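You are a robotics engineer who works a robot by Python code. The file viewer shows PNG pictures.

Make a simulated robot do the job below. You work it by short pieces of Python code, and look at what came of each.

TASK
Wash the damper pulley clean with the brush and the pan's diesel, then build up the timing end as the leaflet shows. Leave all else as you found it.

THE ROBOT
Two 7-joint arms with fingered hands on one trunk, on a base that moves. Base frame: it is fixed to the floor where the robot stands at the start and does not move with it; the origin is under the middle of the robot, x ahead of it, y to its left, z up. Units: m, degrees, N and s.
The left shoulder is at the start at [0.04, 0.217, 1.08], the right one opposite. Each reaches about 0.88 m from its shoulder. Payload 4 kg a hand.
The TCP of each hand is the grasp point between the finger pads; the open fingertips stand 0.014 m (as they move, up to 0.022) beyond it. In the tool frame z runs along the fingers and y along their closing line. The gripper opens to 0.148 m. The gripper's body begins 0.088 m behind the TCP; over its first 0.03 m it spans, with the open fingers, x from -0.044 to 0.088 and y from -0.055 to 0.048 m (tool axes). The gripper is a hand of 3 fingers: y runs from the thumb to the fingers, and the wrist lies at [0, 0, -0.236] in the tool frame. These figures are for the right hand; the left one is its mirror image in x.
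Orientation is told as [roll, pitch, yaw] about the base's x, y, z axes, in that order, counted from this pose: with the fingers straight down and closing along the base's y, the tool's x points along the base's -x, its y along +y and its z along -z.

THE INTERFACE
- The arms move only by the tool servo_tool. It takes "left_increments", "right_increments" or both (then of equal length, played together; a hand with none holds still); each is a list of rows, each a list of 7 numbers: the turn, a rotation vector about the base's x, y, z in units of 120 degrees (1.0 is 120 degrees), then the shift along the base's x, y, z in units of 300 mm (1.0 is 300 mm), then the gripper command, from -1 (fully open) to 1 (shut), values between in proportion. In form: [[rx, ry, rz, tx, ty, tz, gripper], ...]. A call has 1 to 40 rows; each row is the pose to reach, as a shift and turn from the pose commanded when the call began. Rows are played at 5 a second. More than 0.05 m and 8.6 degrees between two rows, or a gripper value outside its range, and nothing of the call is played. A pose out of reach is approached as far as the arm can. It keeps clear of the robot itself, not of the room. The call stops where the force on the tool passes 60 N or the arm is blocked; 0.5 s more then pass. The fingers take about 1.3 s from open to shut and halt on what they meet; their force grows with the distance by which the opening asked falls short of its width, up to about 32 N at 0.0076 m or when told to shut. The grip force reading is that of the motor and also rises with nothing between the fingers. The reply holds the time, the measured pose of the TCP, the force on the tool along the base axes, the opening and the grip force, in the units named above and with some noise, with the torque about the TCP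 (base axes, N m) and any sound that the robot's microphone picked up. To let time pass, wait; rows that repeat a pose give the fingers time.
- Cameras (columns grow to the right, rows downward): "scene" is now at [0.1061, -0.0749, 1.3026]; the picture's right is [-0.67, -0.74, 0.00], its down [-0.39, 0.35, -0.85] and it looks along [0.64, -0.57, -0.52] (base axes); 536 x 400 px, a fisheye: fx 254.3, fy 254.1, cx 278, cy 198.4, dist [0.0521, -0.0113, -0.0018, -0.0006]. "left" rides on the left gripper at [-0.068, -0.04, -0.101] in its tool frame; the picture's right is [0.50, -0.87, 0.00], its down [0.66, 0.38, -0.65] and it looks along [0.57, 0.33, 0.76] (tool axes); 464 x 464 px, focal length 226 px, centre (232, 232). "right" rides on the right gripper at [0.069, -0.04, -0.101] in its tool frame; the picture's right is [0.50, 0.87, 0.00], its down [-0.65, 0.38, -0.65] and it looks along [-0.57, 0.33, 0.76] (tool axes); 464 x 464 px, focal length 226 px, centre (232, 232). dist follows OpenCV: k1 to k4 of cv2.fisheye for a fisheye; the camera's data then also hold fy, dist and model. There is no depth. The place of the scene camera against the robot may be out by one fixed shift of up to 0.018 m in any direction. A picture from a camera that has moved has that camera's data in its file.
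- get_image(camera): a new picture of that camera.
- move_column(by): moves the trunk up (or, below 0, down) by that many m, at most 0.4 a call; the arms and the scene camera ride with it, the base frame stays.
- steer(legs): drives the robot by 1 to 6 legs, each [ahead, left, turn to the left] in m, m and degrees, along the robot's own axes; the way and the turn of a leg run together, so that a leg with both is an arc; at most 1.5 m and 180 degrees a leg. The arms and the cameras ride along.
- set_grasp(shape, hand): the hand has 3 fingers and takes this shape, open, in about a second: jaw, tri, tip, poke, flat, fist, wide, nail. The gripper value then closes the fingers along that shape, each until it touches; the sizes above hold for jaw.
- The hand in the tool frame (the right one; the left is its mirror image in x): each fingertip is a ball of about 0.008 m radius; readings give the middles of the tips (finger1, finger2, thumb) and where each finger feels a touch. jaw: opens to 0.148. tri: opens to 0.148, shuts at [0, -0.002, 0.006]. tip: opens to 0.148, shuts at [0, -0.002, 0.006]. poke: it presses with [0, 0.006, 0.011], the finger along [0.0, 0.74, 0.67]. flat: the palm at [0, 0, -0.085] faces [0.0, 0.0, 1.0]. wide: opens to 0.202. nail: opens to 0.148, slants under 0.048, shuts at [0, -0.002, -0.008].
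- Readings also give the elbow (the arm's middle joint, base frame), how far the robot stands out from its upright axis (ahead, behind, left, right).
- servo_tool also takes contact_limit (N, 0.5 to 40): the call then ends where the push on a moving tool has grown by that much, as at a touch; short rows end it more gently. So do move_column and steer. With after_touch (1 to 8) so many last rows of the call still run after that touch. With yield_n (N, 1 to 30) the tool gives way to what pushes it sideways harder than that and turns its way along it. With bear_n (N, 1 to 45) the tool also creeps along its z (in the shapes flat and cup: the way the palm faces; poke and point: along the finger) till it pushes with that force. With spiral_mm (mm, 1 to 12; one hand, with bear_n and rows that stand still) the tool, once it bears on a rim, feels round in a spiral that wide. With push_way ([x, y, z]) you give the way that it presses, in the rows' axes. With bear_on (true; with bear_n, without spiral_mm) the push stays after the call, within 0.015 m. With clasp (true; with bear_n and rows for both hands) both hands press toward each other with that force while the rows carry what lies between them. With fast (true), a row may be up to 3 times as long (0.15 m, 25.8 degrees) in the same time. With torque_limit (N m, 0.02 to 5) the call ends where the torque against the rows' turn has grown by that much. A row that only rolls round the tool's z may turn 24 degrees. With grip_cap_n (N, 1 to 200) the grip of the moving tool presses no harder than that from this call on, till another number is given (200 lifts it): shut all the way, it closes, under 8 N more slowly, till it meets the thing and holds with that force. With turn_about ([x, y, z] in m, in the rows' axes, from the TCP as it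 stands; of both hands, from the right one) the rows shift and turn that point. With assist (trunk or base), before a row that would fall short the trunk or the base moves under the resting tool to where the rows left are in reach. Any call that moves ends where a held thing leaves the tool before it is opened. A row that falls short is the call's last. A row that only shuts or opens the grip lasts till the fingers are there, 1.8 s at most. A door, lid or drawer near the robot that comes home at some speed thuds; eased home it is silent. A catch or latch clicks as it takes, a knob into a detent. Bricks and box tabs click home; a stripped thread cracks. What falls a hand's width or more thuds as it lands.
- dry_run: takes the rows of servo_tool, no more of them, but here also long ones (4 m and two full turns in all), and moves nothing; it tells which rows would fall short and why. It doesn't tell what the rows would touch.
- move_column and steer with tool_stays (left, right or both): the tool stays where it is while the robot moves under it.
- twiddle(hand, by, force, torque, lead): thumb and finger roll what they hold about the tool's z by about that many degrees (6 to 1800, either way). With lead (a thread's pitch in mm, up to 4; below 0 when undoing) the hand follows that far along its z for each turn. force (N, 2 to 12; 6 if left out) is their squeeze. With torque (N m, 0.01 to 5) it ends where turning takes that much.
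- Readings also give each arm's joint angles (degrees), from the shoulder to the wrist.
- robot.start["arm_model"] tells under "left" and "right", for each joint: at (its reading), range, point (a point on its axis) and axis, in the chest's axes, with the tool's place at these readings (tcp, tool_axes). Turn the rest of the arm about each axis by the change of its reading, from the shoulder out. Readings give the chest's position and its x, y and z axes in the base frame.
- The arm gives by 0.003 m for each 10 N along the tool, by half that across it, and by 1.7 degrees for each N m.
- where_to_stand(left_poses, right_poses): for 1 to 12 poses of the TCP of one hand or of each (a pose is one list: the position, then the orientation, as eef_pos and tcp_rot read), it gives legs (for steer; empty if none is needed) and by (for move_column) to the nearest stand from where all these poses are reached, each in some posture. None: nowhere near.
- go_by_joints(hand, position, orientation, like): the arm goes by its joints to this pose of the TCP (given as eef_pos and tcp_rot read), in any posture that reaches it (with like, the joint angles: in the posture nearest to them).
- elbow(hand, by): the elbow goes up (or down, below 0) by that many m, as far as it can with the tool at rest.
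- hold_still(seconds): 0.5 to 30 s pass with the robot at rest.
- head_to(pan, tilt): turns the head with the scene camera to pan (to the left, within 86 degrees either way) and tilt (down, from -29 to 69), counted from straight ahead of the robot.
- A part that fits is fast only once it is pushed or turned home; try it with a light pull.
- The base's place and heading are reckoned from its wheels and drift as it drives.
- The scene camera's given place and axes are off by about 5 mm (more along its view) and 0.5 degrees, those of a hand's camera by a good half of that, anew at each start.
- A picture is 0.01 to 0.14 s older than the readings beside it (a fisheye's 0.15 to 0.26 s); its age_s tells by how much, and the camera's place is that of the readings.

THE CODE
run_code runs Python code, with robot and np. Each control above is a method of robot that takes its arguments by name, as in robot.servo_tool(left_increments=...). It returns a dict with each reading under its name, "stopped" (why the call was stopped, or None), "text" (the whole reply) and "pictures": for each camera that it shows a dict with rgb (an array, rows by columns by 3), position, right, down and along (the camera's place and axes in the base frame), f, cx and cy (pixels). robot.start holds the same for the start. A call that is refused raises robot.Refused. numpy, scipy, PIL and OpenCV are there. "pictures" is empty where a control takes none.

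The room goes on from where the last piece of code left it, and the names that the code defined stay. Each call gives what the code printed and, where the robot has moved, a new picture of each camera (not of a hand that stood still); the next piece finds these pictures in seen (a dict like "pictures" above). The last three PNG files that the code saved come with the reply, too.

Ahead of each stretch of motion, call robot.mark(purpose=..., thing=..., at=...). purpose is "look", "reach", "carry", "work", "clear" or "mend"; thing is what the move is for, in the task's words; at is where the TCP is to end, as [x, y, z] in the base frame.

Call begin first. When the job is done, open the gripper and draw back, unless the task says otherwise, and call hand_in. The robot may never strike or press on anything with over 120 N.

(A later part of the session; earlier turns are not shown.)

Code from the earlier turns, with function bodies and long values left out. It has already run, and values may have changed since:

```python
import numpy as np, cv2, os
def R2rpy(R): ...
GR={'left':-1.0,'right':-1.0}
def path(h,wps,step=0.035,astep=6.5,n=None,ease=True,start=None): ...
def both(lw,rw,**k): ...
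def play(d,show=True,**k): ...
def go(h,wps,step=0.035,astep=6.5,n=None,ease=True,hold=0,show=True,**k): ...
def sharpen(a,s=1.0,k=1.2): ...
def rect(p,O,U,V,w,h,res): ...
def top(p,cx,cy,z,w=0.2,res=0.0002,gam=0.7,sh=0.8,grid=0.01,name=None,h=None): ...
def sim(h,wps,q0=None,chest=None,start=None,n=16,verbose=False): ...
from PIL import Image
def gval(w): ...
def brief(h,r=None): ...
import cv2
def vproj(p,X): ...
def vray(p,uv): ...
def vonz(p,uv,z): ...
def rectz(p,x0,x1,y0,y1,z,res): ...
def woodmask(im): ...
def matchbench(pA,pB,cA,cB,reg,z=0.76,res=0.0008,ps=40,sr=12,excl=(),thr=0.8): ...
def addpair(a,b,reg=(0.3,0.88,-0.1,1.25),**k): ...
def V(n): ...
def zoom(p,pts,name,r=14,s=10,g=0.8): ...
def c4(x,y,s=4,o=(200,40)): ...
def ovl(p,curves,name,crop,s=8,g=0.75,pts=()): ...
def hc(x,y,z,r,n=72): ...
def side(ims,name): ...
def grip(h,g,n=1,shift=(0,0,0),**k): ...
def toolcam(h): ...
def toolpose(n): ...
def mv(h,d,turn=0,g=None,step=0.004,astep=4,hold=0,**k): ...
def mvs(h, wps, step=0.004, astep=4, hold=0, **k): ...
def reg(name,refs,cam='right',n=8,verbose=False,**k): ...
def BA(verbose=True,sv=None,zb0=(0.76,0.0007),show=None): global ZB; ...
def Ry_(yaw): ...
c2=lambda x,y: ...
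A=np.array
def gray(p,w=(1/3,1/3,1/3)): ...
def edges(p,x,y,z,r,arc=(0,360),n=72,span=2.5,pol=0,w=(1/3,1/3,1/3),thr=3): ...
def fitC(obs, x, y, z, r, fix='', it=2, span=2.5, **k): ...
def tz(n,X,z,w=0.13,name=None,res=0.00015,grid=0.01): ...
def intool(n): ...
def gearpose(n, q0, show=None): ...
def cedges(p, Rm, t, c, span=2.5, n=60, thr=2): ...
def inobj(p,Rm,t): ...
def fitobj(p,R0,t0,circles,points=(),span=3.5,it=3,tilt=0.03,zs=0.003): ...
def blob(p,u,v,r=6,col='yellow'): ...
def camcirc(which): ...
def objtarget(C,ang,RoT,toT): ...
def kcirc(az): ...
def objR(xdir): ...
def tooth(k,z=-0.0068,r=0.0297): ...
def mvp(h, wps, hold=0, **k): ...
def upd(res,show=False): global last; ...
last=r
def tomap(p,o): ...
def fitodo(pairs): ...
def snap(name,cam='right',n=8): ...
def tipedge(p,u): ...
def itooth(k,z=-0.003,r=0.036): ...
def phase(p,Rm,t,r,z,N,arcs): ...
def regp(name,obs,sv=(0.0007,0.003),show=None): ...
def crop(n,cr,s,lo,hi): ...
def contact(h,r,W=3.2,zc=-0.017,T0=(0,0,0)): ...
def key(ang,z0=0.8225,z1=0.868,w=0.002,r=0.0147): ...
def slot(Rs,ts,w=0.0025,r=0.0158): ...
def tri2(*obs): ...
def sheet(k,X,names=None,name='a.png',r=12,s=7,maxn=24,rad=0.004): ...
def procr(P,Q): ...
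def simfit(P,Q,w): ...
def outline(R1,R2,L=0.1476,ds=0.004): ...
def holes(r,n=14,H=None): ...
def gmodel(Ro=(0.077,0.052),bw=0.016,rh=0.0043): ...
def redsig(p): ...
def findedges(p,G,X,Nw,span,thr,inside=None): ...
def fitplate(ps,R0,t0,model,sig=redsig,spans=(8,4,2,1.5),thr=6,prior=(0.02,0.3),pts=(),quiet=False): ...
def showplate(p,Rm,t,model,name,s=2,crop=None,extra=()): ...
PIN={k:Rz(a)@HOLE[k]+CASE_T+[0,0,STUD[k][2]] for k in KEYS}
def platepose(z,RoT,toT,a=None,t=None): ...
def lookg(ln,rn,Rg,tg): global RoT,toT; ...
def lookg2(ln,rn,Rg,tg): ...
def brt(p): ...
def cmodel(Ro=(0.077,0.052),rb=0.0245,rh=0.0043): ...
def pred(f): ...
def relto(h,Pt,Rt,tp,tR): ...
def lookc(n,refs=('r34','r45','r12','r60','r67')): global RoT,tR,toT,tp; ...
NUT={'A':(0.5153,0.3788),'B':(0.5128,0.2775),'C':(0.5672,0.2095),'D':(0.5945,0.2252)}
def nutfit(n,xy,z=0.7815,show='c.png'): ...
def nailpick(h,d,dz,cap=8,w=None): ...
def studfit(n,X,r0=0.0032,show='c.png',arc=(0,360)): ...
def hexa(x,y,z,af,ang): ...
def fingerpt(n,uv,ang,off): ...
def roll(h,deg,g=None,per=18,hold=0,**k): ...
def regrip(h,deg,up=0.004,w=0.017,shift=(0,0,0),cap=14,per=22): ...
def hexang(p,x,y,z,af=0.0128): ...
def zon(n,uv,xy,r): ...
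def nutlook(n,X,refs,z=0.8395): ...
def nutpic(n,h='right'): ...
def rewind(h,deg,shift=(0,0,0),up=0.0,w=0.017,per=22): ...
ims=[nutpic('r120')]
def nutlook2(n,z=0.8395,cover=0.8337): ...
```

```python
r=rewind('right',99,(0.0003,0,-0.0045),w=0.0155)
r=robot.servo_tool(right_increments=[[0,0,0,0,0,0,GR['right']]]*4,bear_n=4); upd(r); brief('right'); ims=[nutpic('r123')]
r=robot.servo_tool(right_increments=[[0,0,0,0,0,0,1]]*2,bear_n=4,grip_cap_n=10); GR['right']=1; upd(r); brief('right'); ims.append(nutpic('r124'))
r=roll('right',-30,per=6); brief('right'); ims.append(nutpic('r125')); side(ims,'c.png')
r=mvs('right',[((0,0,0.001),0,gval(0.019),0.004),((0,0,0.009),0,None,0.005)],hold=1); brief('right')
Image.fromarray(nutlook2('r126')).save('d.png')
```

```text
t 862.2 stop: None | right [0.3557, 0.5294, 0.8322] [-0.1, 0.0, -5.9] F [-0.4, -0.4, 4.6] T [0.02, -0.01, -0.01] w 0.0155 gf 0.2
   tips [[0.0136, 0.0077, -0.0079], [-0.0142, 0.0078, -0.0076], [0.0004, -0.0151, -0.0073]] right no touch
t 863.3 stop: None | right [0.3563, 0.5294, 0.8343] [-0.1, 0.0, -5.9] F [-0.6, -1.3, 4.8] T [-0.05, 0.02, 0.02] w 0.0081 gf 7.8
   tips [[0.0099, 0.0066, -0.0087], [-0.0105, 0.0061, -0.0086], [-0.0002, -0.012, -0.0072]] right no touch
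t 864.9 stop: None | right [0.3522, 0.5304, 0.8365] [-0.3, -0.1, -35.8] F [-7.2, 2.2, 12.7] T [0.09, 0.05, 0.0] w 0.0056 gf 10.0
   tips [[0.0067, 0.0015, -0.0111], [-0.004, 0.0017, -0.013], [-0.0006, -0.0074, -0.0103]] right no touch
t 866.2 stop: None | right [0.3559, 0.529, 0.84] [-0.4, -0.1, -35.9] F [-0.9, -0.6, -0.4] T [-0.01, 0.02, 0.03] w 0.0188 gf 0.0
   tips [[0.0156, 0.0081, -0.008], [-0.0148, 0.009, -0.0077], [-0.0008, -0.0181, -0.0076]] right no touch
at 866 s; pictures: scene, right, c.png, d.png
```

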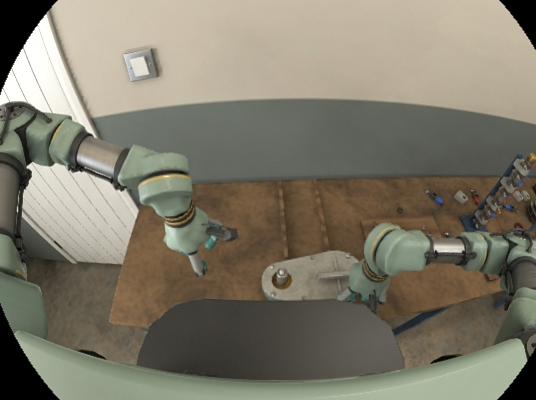

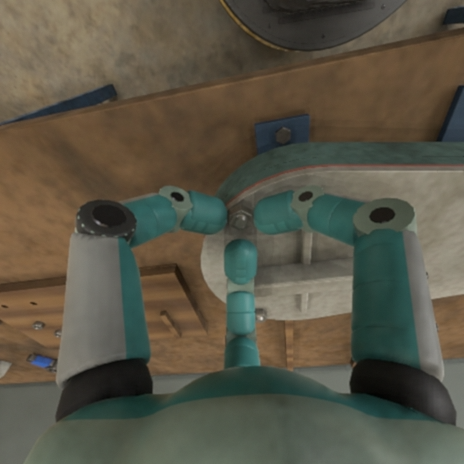

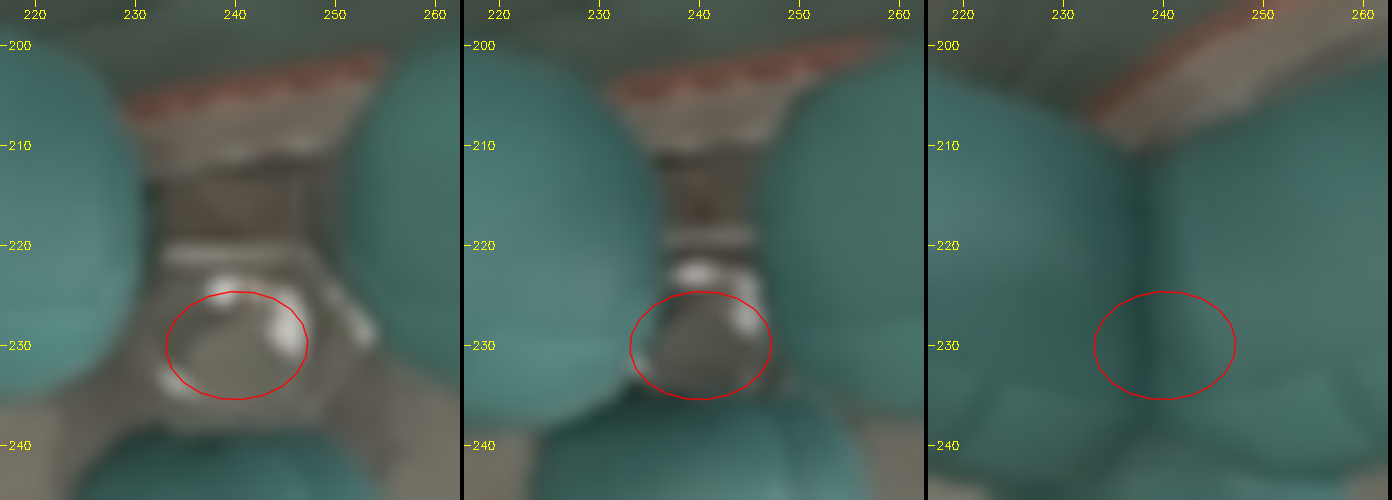

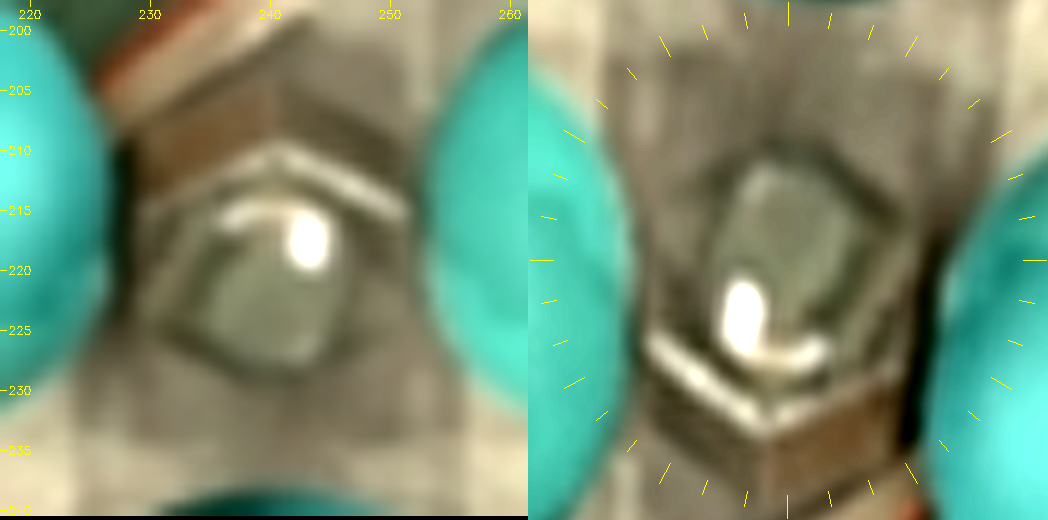

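```python
robot.mark(purpose='reach',thing='cover nut',at=[0.567,0.2085,0.775])
B=NUT['C']
wps=[((0.358,0.526,0.862),[0,0,-32],gval(0.024)),((0.42,0.43,0.866),[0,0,0],None),((B[0]-0.003,B[1]+0.006,0.82),[0,0,53],None),((B[0]-0.0008,B[1]-0.001,0.79),[0,0,53],None)]
print(robot.dry_run(right_increments=path('right',wps+[((B[0],B[1],0.772),None,None)],step=0.035,astep=7))['text'].split('\n')[0]); sim('right',wps)
r=go('right',wps,step=0.035,astep=7,show=False); brief('right'); print(last['right_joint angles'])
tp,tR=reg('r127',['r109','r35','r36','r37','r0','r1']); print(tp,R2rpy(tR))
q=nutfit('r127',B)
```

```text
every row is in reach
right end q [  54.   48.  -66.   43.  101.  -84. -126.] el [0.313 0.271 1.125] short 0.0 {'leaflet': 0.829, 'post': 0.332, 'pattern': 0.12}
t 870.5 stop: None | right [0.5658, 0.2102, 0.791] [0.5, 0.1, 53.0] F [0.3, 0.2, 0.1] T [-0.03, -0.01, 0.0] w 0.0227 gf 0.1
   tips [[0.0172, 0.0095, -0.0085], [-0.0174, 0.0101, -0.0073], [0.0005, -0.02, -0.0079]] right no touch
[53.3, 50.0, -65.3, 46.9, 100.9, -84.9, -123.4]
r127 matches [11, 46, 43, 45, 3, 13] corr mm [ 0.39 -0.68  0.25] deg [ 0.04 -0.09  0.07] rms 0.8
[0.5657 0.2111 0.7904] [ 0.4422  0.1339 52.9213]
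nut [0.5665 0.2102 0.7815 0.0039] [65] 0.08 minus tool [ 0.8 -0.9]
at 870 s; pictures: scene, right, c.png
```

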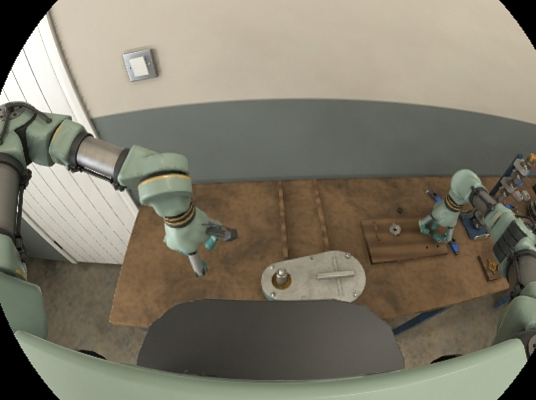

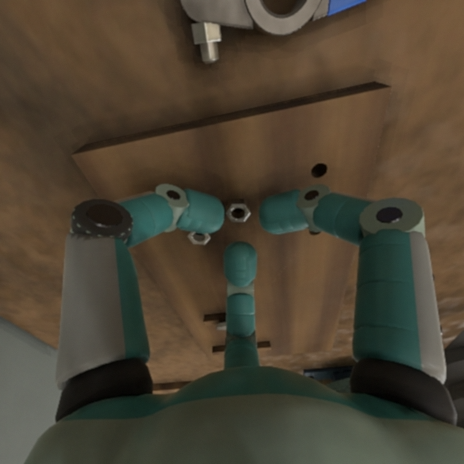

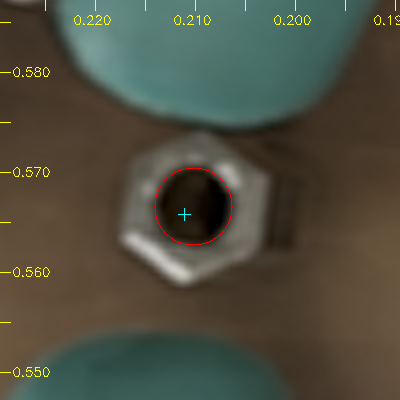

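```python
ok=nailpick('right',(0.0008,-0.0009),0.0153)
X=PIN['stud4']; print(X)
if ok:
    robot.mark(purpose='carry',thing='cover nut',at=[0.436,0.7435,0.842])
    r=mvs('right',[((0,0,0.016),0,None,0.008)]); brief('right'); Image.fromarray(nutpic('r128')).save('d.png')
    if r['right_gripper_width']>0.008:
        d=both([((0.40,1.00,0.96),[0,0,-60],None)],[((0.555,0.26,0.85),[0,0,60],None),((0.47,0.62,0.92),[0,0,112],None),((X[0]+0.002,X[1]-0.004,0.92),[0,0,124],None),((X[0]-0.0002,X[1]-0.001,0.905),[0,0,124],None),((X[0]-0.0002,X[1]-0.001,0.853),[0,0,124],None)],step=0.026)
        t=robot.dry_run(**d)['text'].split('\n')[0]; print(len(d['left_increments']),t)
        if t.startswith('every'):
            r=play(d,show=False); brief('right'); print(last['right_joint angles'])
            tp,tR=reg('r129',['r59','r60','r72','r26','r45','r12']); print(tp,R2rpy(tR))
            q=studfit('r129',X)
```

```text
t 872.4 stop: stopped in row 6 (right hand): the force on the tool changed by as much as was asked; the commanded pose now lies on the row's line, as far along as the tool got | right [0.5674, 0.2088, 0.7756] [0.5, 0.1, 53.0] F [0.4, 1.1, 1.4] T [0.04, -0.01, -0.01] w 0.0238 gf 0.0
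   tips [[0.0172, 0.0095, -0.0085], [-0.0174, 0.0101, -0.0073], [0.0005, -0.02, -0.0079]] right_touch: [[0.0157, 0.0066, 0.0006], -, [0.0002, -0.0201, 0.0]]
   | stopped in row 6 (right hand): the force on the tool changed by as much as was asked; the commanded pose now lies on the row's line, as far along as the tool got
t 874.0 stop: None | right [0.5668, 0.2084, 0.775] [0.5, 0.1, 53.0] F [0.8, 0.2, 2.3] T [-0.02, 0.03, 0.02] w 0.0113 gf 8.0
   tips [[0.01, 0.0051, -0.0086], [-0.011, 0.0062, -0.0088], [0.0001, -0.0116, -0.0096]] right_touch: [[0.0064, 0.0032, -0.007], [-0.0061, 0.0036, -0.0066], [0.0004, -0.0072, -0.0077]]
[0.4366 0.7445 0.842 ]
t 874.9 stop: None | right [0.5669, 0.2077, 0.7892] [0.5, 0.2, 53.0] F [-0.3, 0.7, 0.0] T [0.02, 0.03, -0.04] w 0.0113 gf 7.8
   tips [[0.01, 0.0051, -0.0086], [-0.0093, 0.0062, -0.0084], [0.0001, -0.0116, -0.0096]] right_touch: [[0.0059, 0.0028, -0.0074], [-0.006, 0.0027, -0.006], [0.0002, -0.0062, -0.0064]]
27 every row is in reach
t 881.8 stop: None | right [0.4372, 0.7434, 0.8512] [0.1, -0.4, 123.9] F [-0.5, -0.4, -0.3] T [0.01, 0.04, 0.0] w 0.01 gf 8.5
   tips [[0.0101, 0.0044, -0.0091], [-0.0101, 0.0056, -0.0088], [0.0, -0.0134, -0.0088]] right_touch: [[0.0059, 0.0018, -0.0037], [-0.0055, 0.002, -0.0025], [0.0004, -0.0072, -0.0032]]
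[60.1, 14.5, -86.6, 104.8, 98.1, -113.2, -87.3]
r129 matches [2, 4, 57, 8, 4, 36] corr mm [ 0.36 -0.25  0.13] deg [-0.07 -0.24  0.02] rms 1.39
[0.4363 0.7445 0.8526] [ -0.0127  -0.4214 123.8034]
stud [0.4366 0.7442 0.842  0.0032] [40] 0.1 map minus axis [0.3 0. ] fit minus axis [ 0.3 -0.2]
at 882 s; pictures: scene, right, left, d.png, c.png
```

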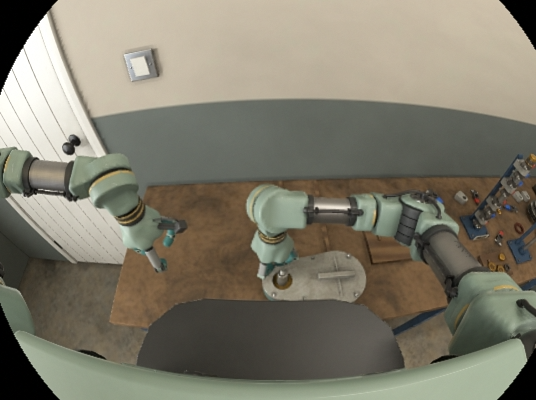

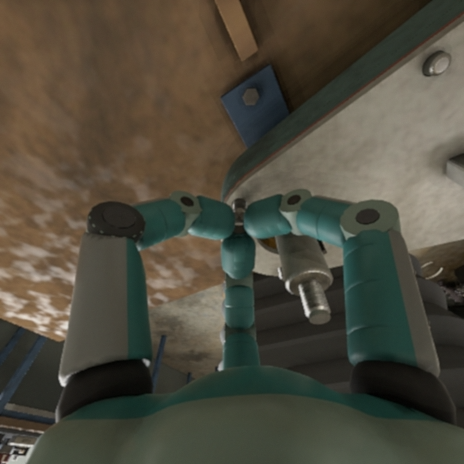

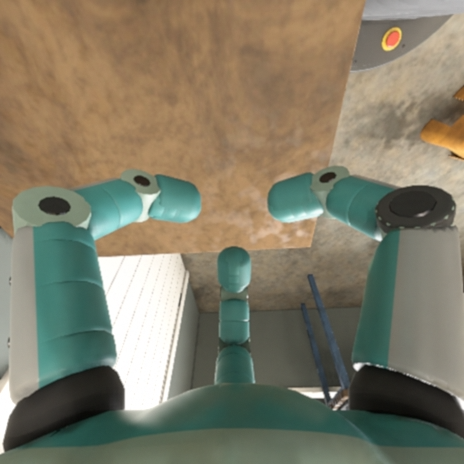

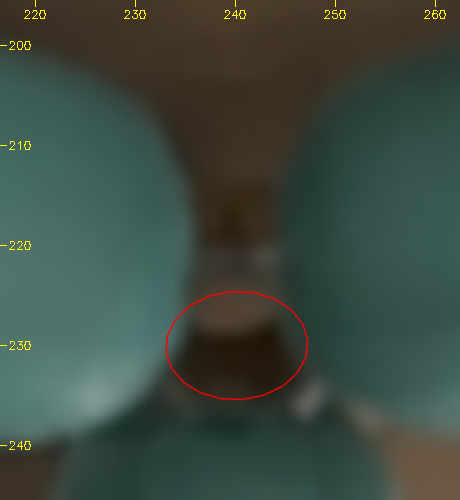

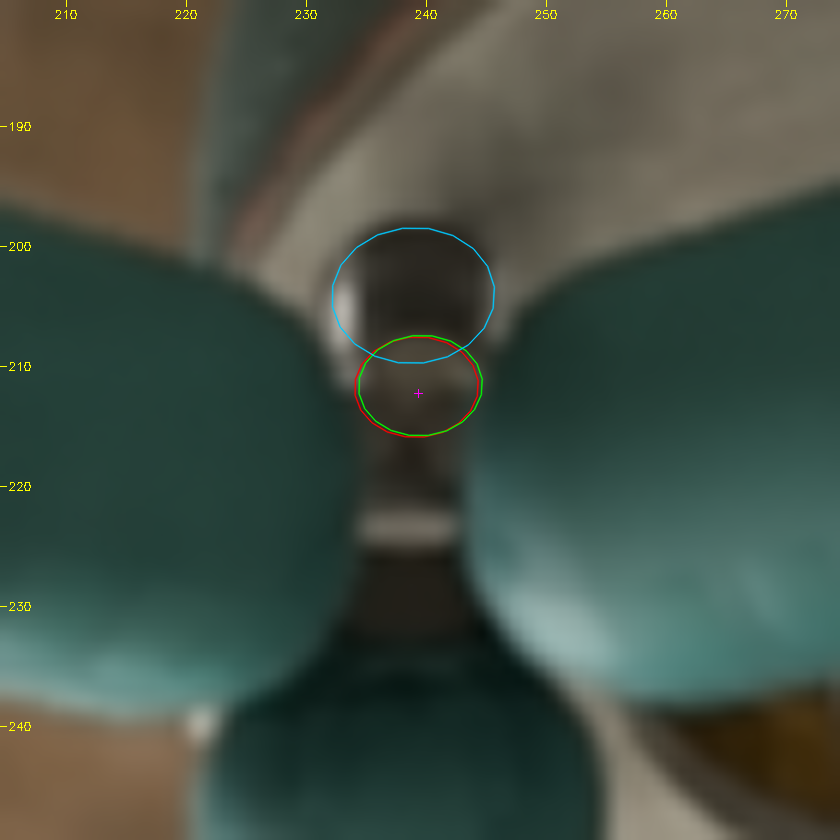

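```python
robot.mark(purpose='work',thing='cover nut',at=[0.437,0.743,0.835])
r=mvs('right',[((0.0001,-0.0006,-0.005),26,None,0.004),((0.0001,-0.0006,-0.016),26,None,0.002)],astep=8,contact_limit=2.5); brief('right'); ims=[nutpic('r130')]
r=roll('right',-53,per=7,bear_n=3,hold=2,grip_cap_n=10); brief('right'); ims.append(nutpic('r131')); side(ims,'c.png')
```

```text
t 884.5 stop: stopped in row 10 (right hand): the force on the tool changed by as much as was asked; the commanded pose now lies on the row's line, as far along as the tool got | right [0.4359, 0.7438, 0.8416] [0.1, -0.4, 149.6] F [0.0, -0.1, 1.3] T [0.03, 0.03, 0.0] w 0.011 gf 7.8
   tips [[0.0101, 0.0044, -0.0091], [-0.0101, 0.0056, -0.0088], [0.0, -0.0134, -0.0088]] right_touch: [[0.0053, 0.0031, -0.0031], [-0.0046, 0.0022, -0.0016], [-0.0004, -0.0065, -0.0037]]
   | stopped in row 10 (right hand): the force on the tool changed by as much as was asked; the commanded pose now lies on the row's line, as far along as the tool got
t 886.6 stop: None | right [0.4354, 0.7439, 0.8409] [-0.1, -0.2, 97.0] F [-2.1, -1.2, 3.0] T [0.0, 0.02, -0.02] w 0.0107 gf 10.2
   tips [[0.0101, 0.0044, -0.0091], [-0.0101, 0.0056, -0.0088], [0.0007, -0.0122, -0.0096]] right_touch: [[0.0051, 0.0027, -0.0035], [-0.0049, 0.0028, -0.0018], [0.0006, -0.0074, -0.0029]]
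at 887 s; pictures: scene, right, c.png
```

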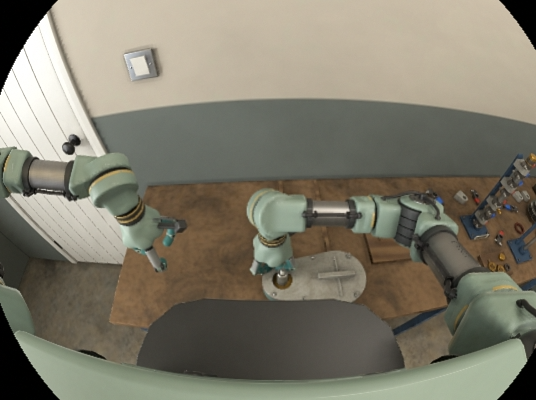

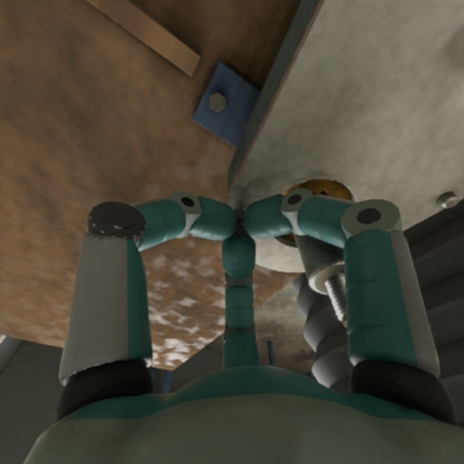

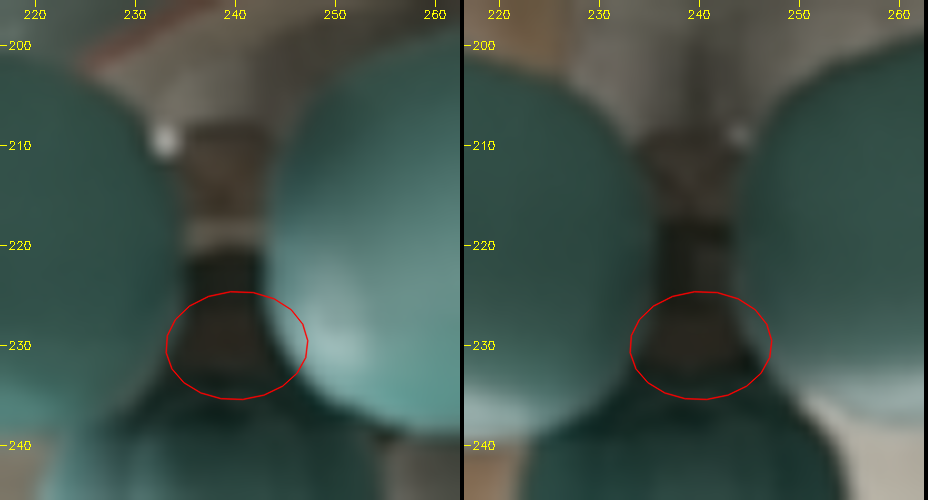

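```python
r=rewind('right',54,(-0.0003,-0.0003,-0.0056),w=0.016,per=18); brief('right')
def openpic(n):
    snap(n,'right'); return np.hstack([crop(n,(217,203,263,246),10,20,150),ovl(intool(n),[hc(0,0,-0.0072,0.0032,20),hexa(0,0,-0.0072,0.0128,30)],None,(217,203,263,246),s=10,g=0.8)])
Image.fromarray(openpic('r132')).save('c.png')
```

```text
t 889.6 stop: None | right [0.4352, 0.7438, 0.8332] [0.1, -0.2, 151.0] F [0.3, 0.2, 0.2] T [0.03, -0.01, 0.0] w 0.0156 gf 0.1
   tips [[0.0127, 0.0071, -0.0077], [-0.0125, 0.0067, -0.0079], [-0.0005, -0.0157, -0.0073]] right no touch
at 890 s; pictures: scene, right, c.png
```

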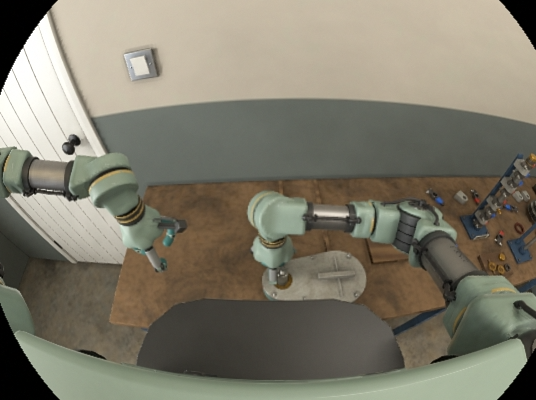

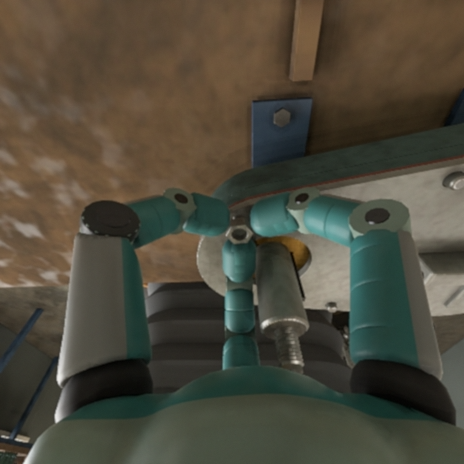

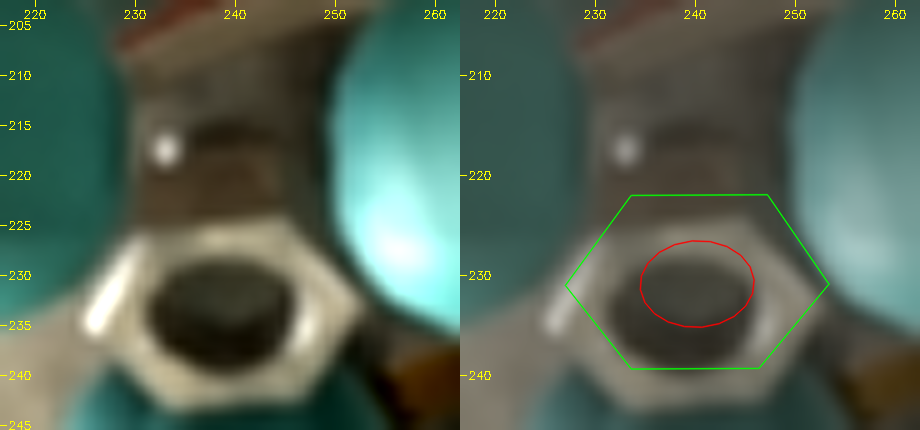

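```python
def strokes(h,n,deg=54,shift=(0,0,0),w=0.018,cap=10,**k):
    # starts and ends open, wound back
    g=gval(w); s=list(A(shift,float)/0.3); rows=[]
    if any(shift): rows.append([0,0,0,*s,GR[h]])
    for i in range(n):
        rows.append([0,0,0,*s,1])
        rows+=[[0,0,-deg/120*f,*s,1] for f in (1/3,0.72,1,1)]
        rows.append([0,0,-deg/120,*s,g])
        rows+=[[0,0,-deg/120*f,*s,g] for f in (0.6,0.2,0)]
    r=robot.servo_tool(**{h+'_increments':rows},grip_cap_n=cap,**k); GR[h]=g; return upd(r)
r=strokes('right',4,shift=(0,0.0008,0)); brief('right')
Image.fromarray(np.hstack([openpic('r132'),openpic('r133')])[:,460:]).save('c.png')
```

```text
t 902.8 stop: None | right [0.4348, 0.7446, 0.8343] [0.2, -0.2, 150.9] F [-0.6, -0.5, -0.1] T [0.0, 0.01, 0.04] w 0.0181 gf 0.0
   tips [[0.0149, 0.0083, -0.0075], [-0.0147, 0.0081, -0.0082], [-0.0004, -0.0175, -0.0081]] right no touch
at 903 s; pictures: scene, c.png
```

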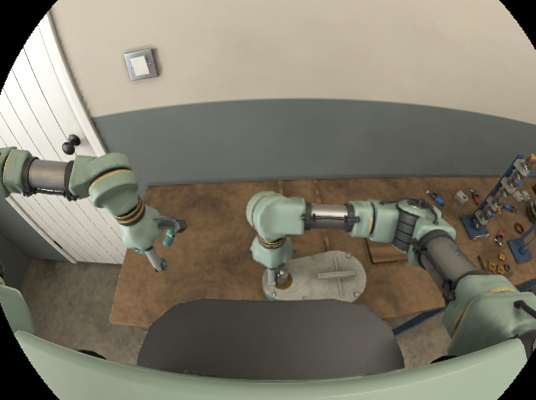

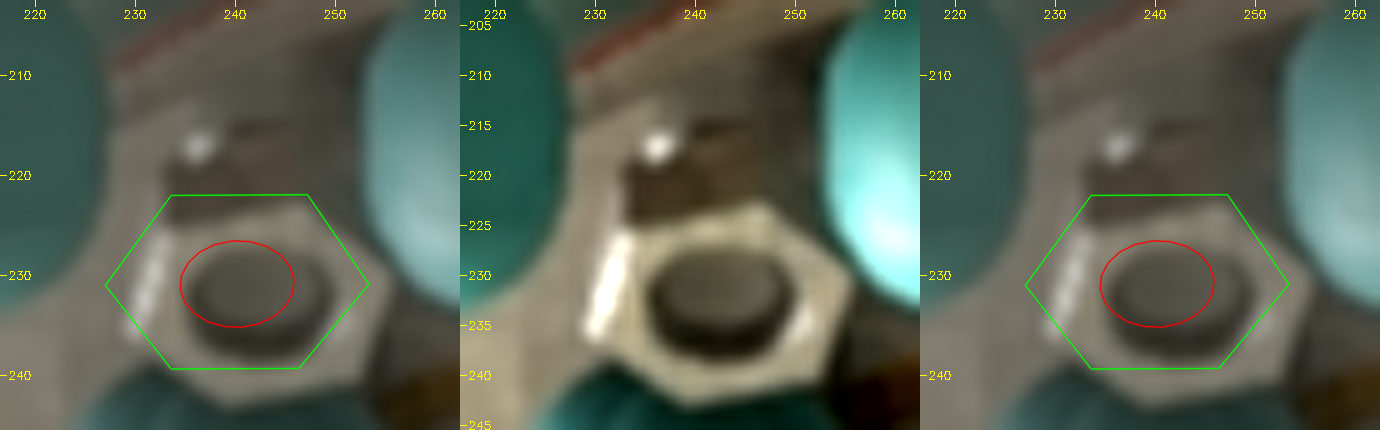

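```python
ims=[]
for i in range(4):
    r=strokes('right',4,shift=(0,-0.0006,0) if i==0 else (0,0,0)); print(r['t'],r['stopped'],r['right_eef_pos'],r['right_ft_force'],r['right_gripper_width'])
    ims.append(openpic('r%d'%(134+i))[:,:460])
    if r['stopped']: break
side(ims,'c.png')
```

```text
915.9 None [0.435, 0.7436, 0.8333] [-0.3, -0.5, -0.6] 0.0176
928.6 None [0.4353, 0.7434, 0.8337] [0.2, -1.5, 0.0] 0.018
941.2 None [0.4354, 0.7441, 0.8329] [-0.5, -0.6, 0.0] 0.0177
953.8 None [0.4357, 0.7434, 0.8338] [0.0, 0.6, 0.7] 0.0176
at 954 s; pictures: scene, c.png
```

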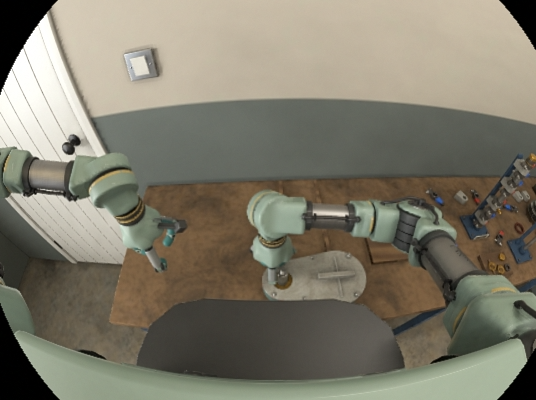

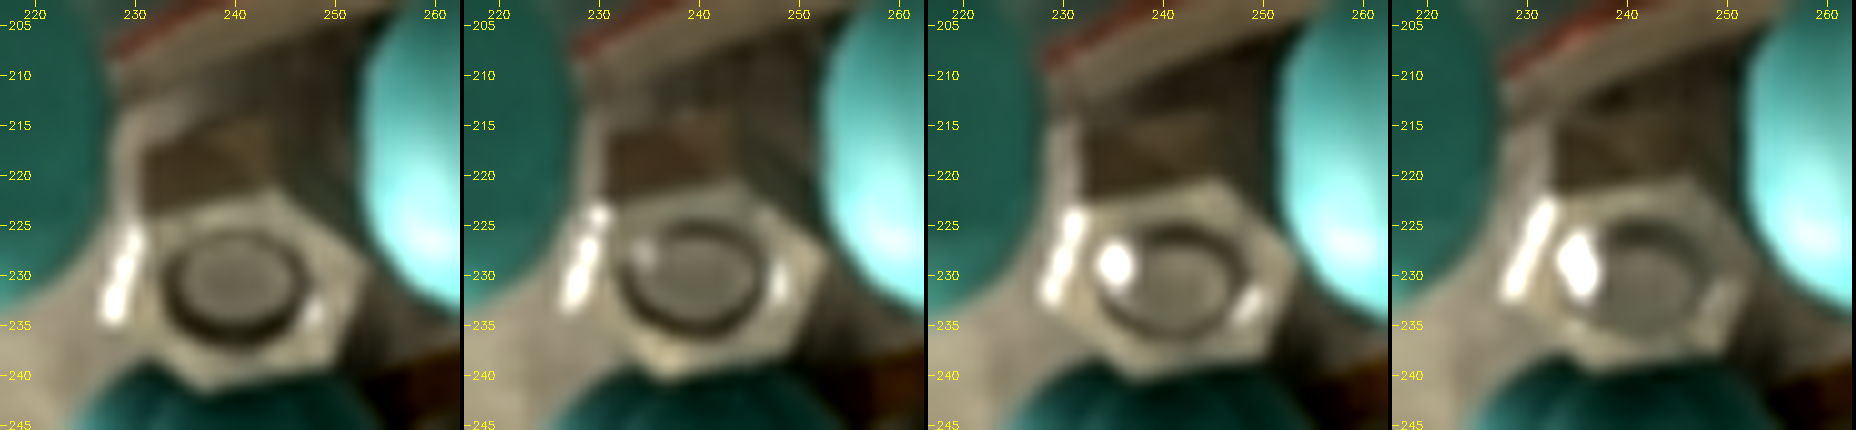

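```python
def tipr(h='right'): return float(np.mean([np.hypot(t[0],t[1]) for t in last[h+'_fingertips']]))
def stroke1(h,deg=54,shift=(0,0,0),cap=10):
    s=list(A(shift,float)/0.3); rows=([[0,0,0,*s,GR[h]]] if any(shift) else [])+[[0,0,0,*s,1]]+[[0,0,-deg/120*f,*s,1] for f in (0.25,0.5,0.75,1)]
    r=robot.servo_tool(**{h+'_increments':rows},grip_cap_n=cap); GR[h]=1; return upd(r)
def back1(h,deg=54,w=0.018,shift=(0,0,0)):
    g=gval(w); s=A(shift,float)/0.3; rows=[[0,0,0,0,0,0,g]]+[[0,0,deg/120*f,0,0,0,g] for f in (0.4,0.8,1)]+([[0,0,deg/120,*s,g]] if s.any() else [])
    r=robot.servo_tool(**{h+'_increments':rows}); GR[h]=g; return upd(r)
ims=[]; k=138
for i in range(7):
    r=stroke1('right'); tr=tipr(); print(i,r['t'],r['stopped'],r['right_eef_pos'],r['right_tcp_rot'][2],r['right_ft_force'],r['right_ft_torque'][2],r['right_gripper_width'],'tip r %.4f'%tr)
    ims.append(nutpic('r%d'%k)[::2,::2]); k+=1
    if r['stopped'] or tr<0.0103: break
    r=back1('right')
side(ims,'c.png')
```

```text
0 955.6 None [0.4356, 0.7433, 0.8336] 96.8 [0.4, -3.0, 0.1] 0.01 0.0069 tip r 0.0114
1 959.8 None [0.4354, 0.7439, 0.8341] 96.9 [-0.9, 0.4, 2.2] 0.01 0.007 tip r 0.0116
2 963.8 None [0.4367, 0.7432, 0.8369] 97.1 [0.4, -0.5, 2.7] 0.01 0.0066 tip r 0.0080
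at 964 s; pictures: scene, right, c.png
```

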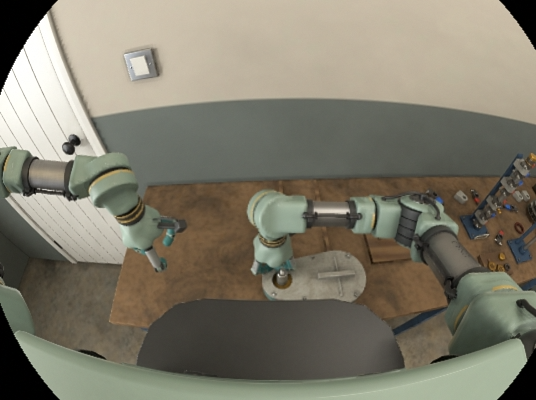

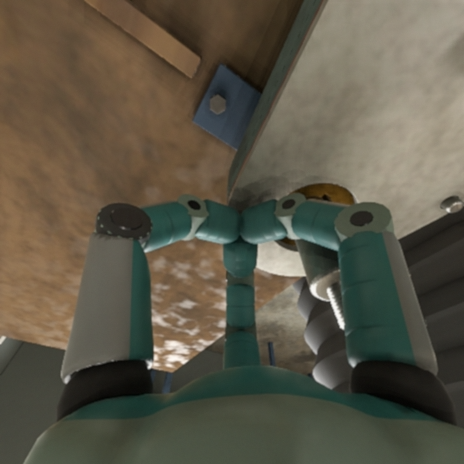

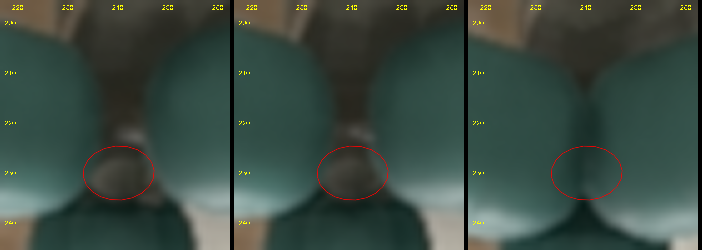

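```python
r=back1('right'); brief('right')
Image.fromarray(np.hstack([crop('r137',(217,203,263,246),10,20,150),openpic('r141')[:,:460]])).save('c.png')
```

```text
t 965.8 stop: None | right [0.4363, 0.7429, 0.8342] [-0.2, -0.5, 150.8] F [0.3, -0.6, 0.2] T [0.01, -0.01, 0.03] w 0.0175 gf 0.0
   tips [[0.0135, 0.0076, -0.0095], [-0.0144, 0.0081, -0.0088], [-0.0005, -0.0173, -0.0082]] right no touch
at 966 s; pictures: scene, right, c.png
```

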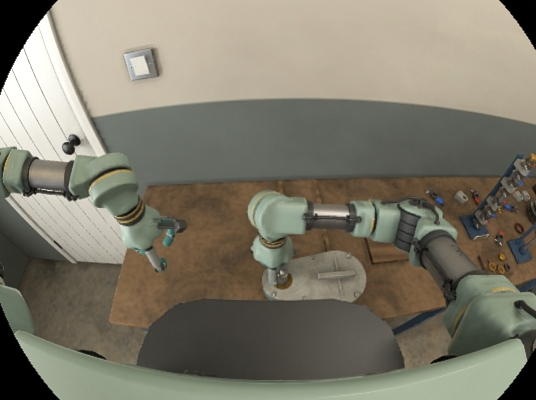

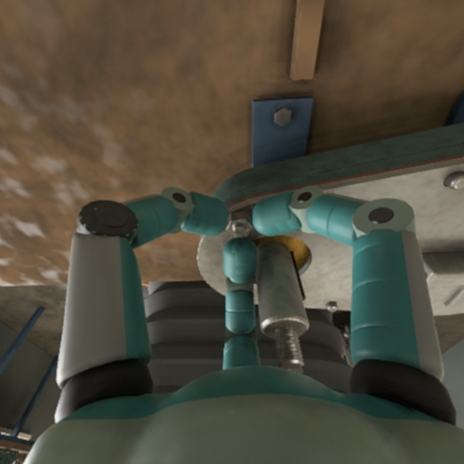

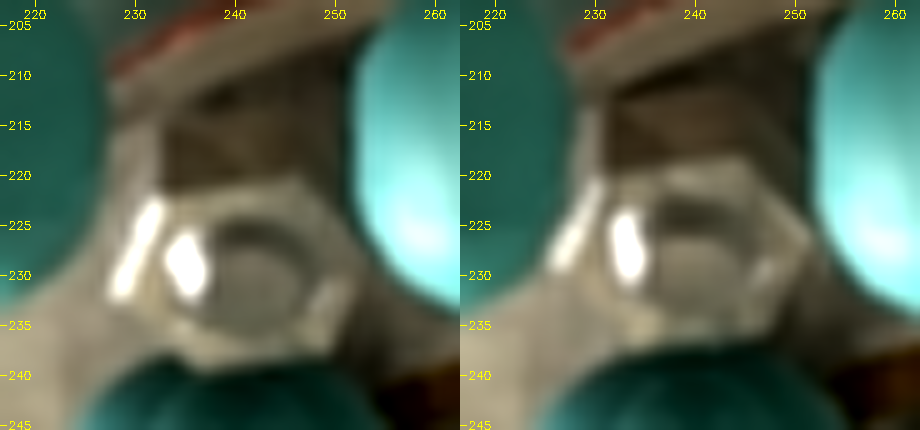

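```python
def seat(h,n=4,b=4,shift=(0,0,0),g=None):
    g=GR[h] if g is None else g
    r=robot.servo_tool(**{h+'_increments':[[0,0,0,*(A(shift,float)/0.3),g]]*n},bear_n=b); GR[h]=g; return upd(r)
def shut(h,b=4,cap=8):
    r=robot.servo_tool(**{h+'_increments':[[0,0,0,0,0,0,1]]*2},bear_n=b,grip_cap_n=cap); GR[h]=1; return upd(r)
r=seat('right',shift=(0,0.0004,0)); brief('right'); ims=[nutpic('r142')]
r=shut('right'); brief('right'); ims.append(nutpic('r143'))
r=roll('right',-30,per=7.5,bear_n=4); brief('right'); print(tipr()); ims.append(nutpic('r144')); side(ims,'c.png')
```

```text
t 966.9 stop: None | right [0.4367, 0.7444, 0.8315] [-0.1, -0.5, 150.8] F [-1.2, -1.6, 7.7] T [-0.03, -0.01, -0.05] w 0.0184 gf 0.0
   tips [[0.0135, 0.0076, -0.0095], [-0.0139, 0.0077, -0.0084], [-0.0005, -0.0173, -0.0082]] right_touch: [[0.0107, 0.0055, -0.0023], [-0.0099, 0.0058, -0.0017], -]
t 968.2 stop: None | right [0.436, 0.7437, 0.8335] [-0.2, -0.4, 150.8] F [0.2, -4.2, 10.3] T [-0.03, 0.0, -0.03] w 0.0108 gf 7.6
   tips [[0.01, 0.0061, -0.0089], [-0.0093, 0.0055, -0.0094], [-0.0005, -0.0118, -0.0101]] right no touch
t 969.6 stop: None | right [0.4352, 0.7433, 0.838] [0.1, -0.3, 121.0] F [-0.5, -2.2, 7.2] T [-0.02, -0.02, -0.03] w 0.0068 gf 5.7
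   tips [[0.0064, 0.0041, -0.0102], [-0.0066, 0.004, -0.01], [0.0003, -0.01, -0.01]] right_touch: [[0.0035, 0.001, -0.0034], [-0.0034, 0.0011, -0.0031], [0.0, -0.0045, -0.0038]]
0.008440889802283072
at 970 s; pictures: scene, right, c.png
```

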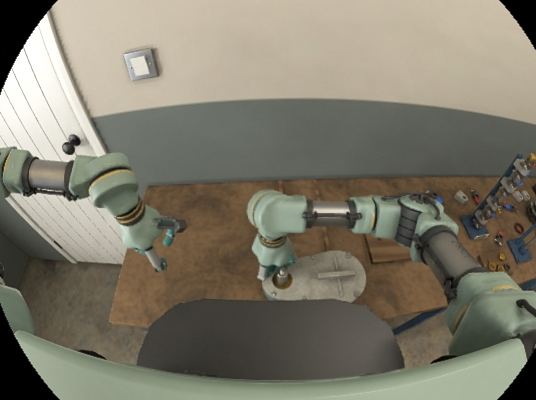

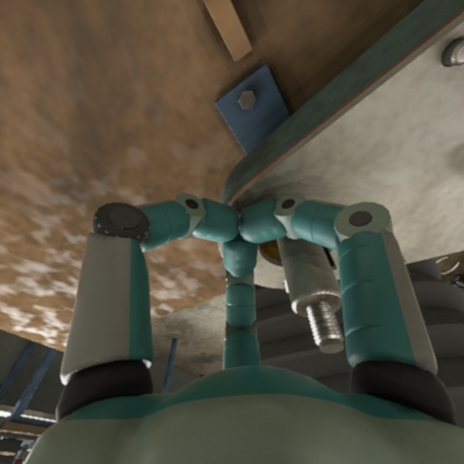

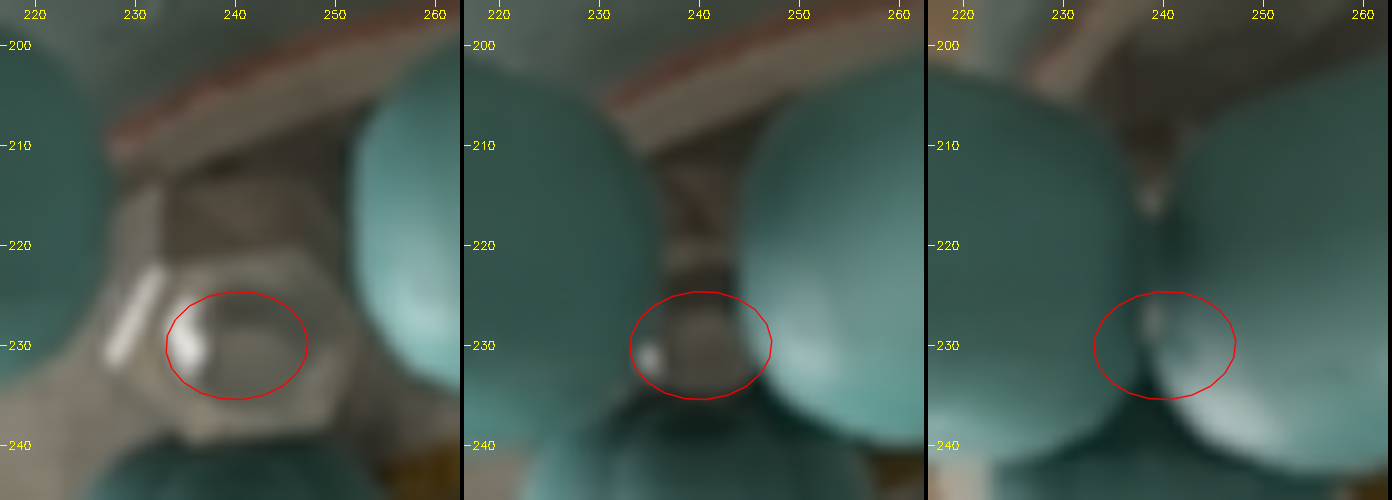

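```python
r=mvs('right',[((0,0,0.001),0,gval(0.018),0.004),((0,0,0.003),0,None,0.005)],hold=1); brief('right')
Image.fromarray(nutlook2('r145')).save('d.png')
```

```text
t 970.6 stop: None | right [0.4364, 0.7435, 0.8393] [0.3, -0.3, 121.3] F [1.2, -0.1, -0.5] T [-0.02, 0.01, -0.01] w 0.0174 gf 0.0
   tips [[0.0143, 0.0087, -0.0083], [-0.0141, 0.0074, -0.0081], [0.0, -0.0174, -0.0082]] right no touch
at 971 s; pictures: scene, right, d.png
```

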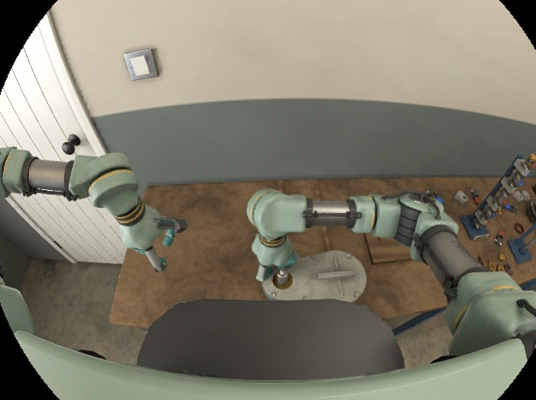

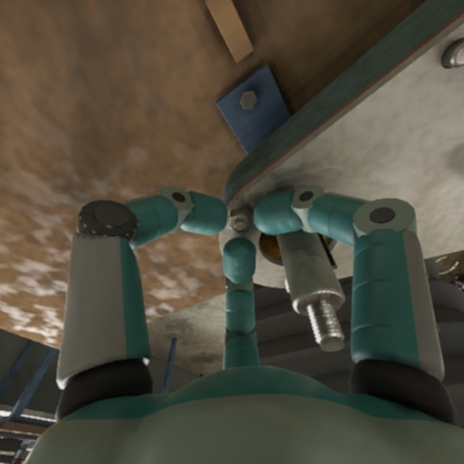

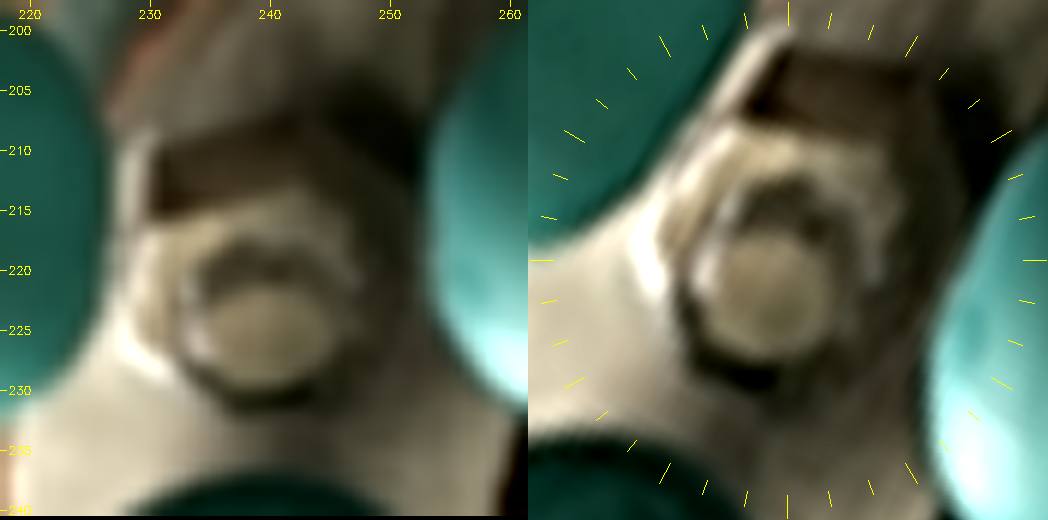

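```python
r=mvs('right',[((-0.0002,0.0002,-0.0015),18,gval(0.016),0.004),((-0.0002,0.0002,-0.0035),18,None,0.003)],astep=8)
r=seat('right',n=5); brief('right'); ims=[nutpic('r146')]
r=shut('right',cap=7); brief('right'); ims.append(nutpic('r147'))
r=roll('right',-30,per=10); brief('right'); print(tipr()); ims.append(nutpic('r148')); side(ims,'c.png')
if tipr()<0.0103:
    r=mvs('right',[((0,0,0.001),0,gval(0.018),0.004),((0,0,0.005),0,None,0.005)],hold=1); brief('right')
    Image.fromarray(nutlook2('r149')).save('d.png')
```

```text
t 973.0 stop: None | right [0.4351, 0.7442, 0.8318] [0.1, -0.3, 138.8] F [-1.4, -0.5, 4.3] T [-0.04, 0.04, -0.07] w 0.0166 gf 0.1
   tips [[0.0139, 0.0082, -0.0087], [-0.013, 0.0085, -0.0093], [0.0004, -0.0163, -0.0084]] right no touch
t 974.2 stop: None | right [0.4369, 0.7456, 0.8354] [-0.1, 0.0, 138.8] F [0.6, -1.4, 12.3] T [0.02, 0.0, -0.01] w 0.0093 gf 7.8
   tips [[0.0095, 0.0059, -0.0092], [-0.0099, 0.0053, -0.0098], [-0.0003, -0.0112, -0.0085]] right_touch: [[0.0058, 0.0044, -0.0023], [-0.0047, 0.0041, -0.003], [-0.0001, -0.0067, -0.0032]]
t 975.4 stop: None | right [0.4352, 0.7443, 0.8366] [-0.3, -0.1, 109.3] F [-0.4, -2.1, 14.7] T [-0.02, -0.02, 0.04] w 0.0088 gf 7.2
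   tips [[0.0114, 0.0055, -0.0091], [-0.009, 0.0058, -0.01], [0.0001, -0.0109, -0.01]] right no touch
0.011421624884987519
at 975 s; pictures: scene, right, c.png
```

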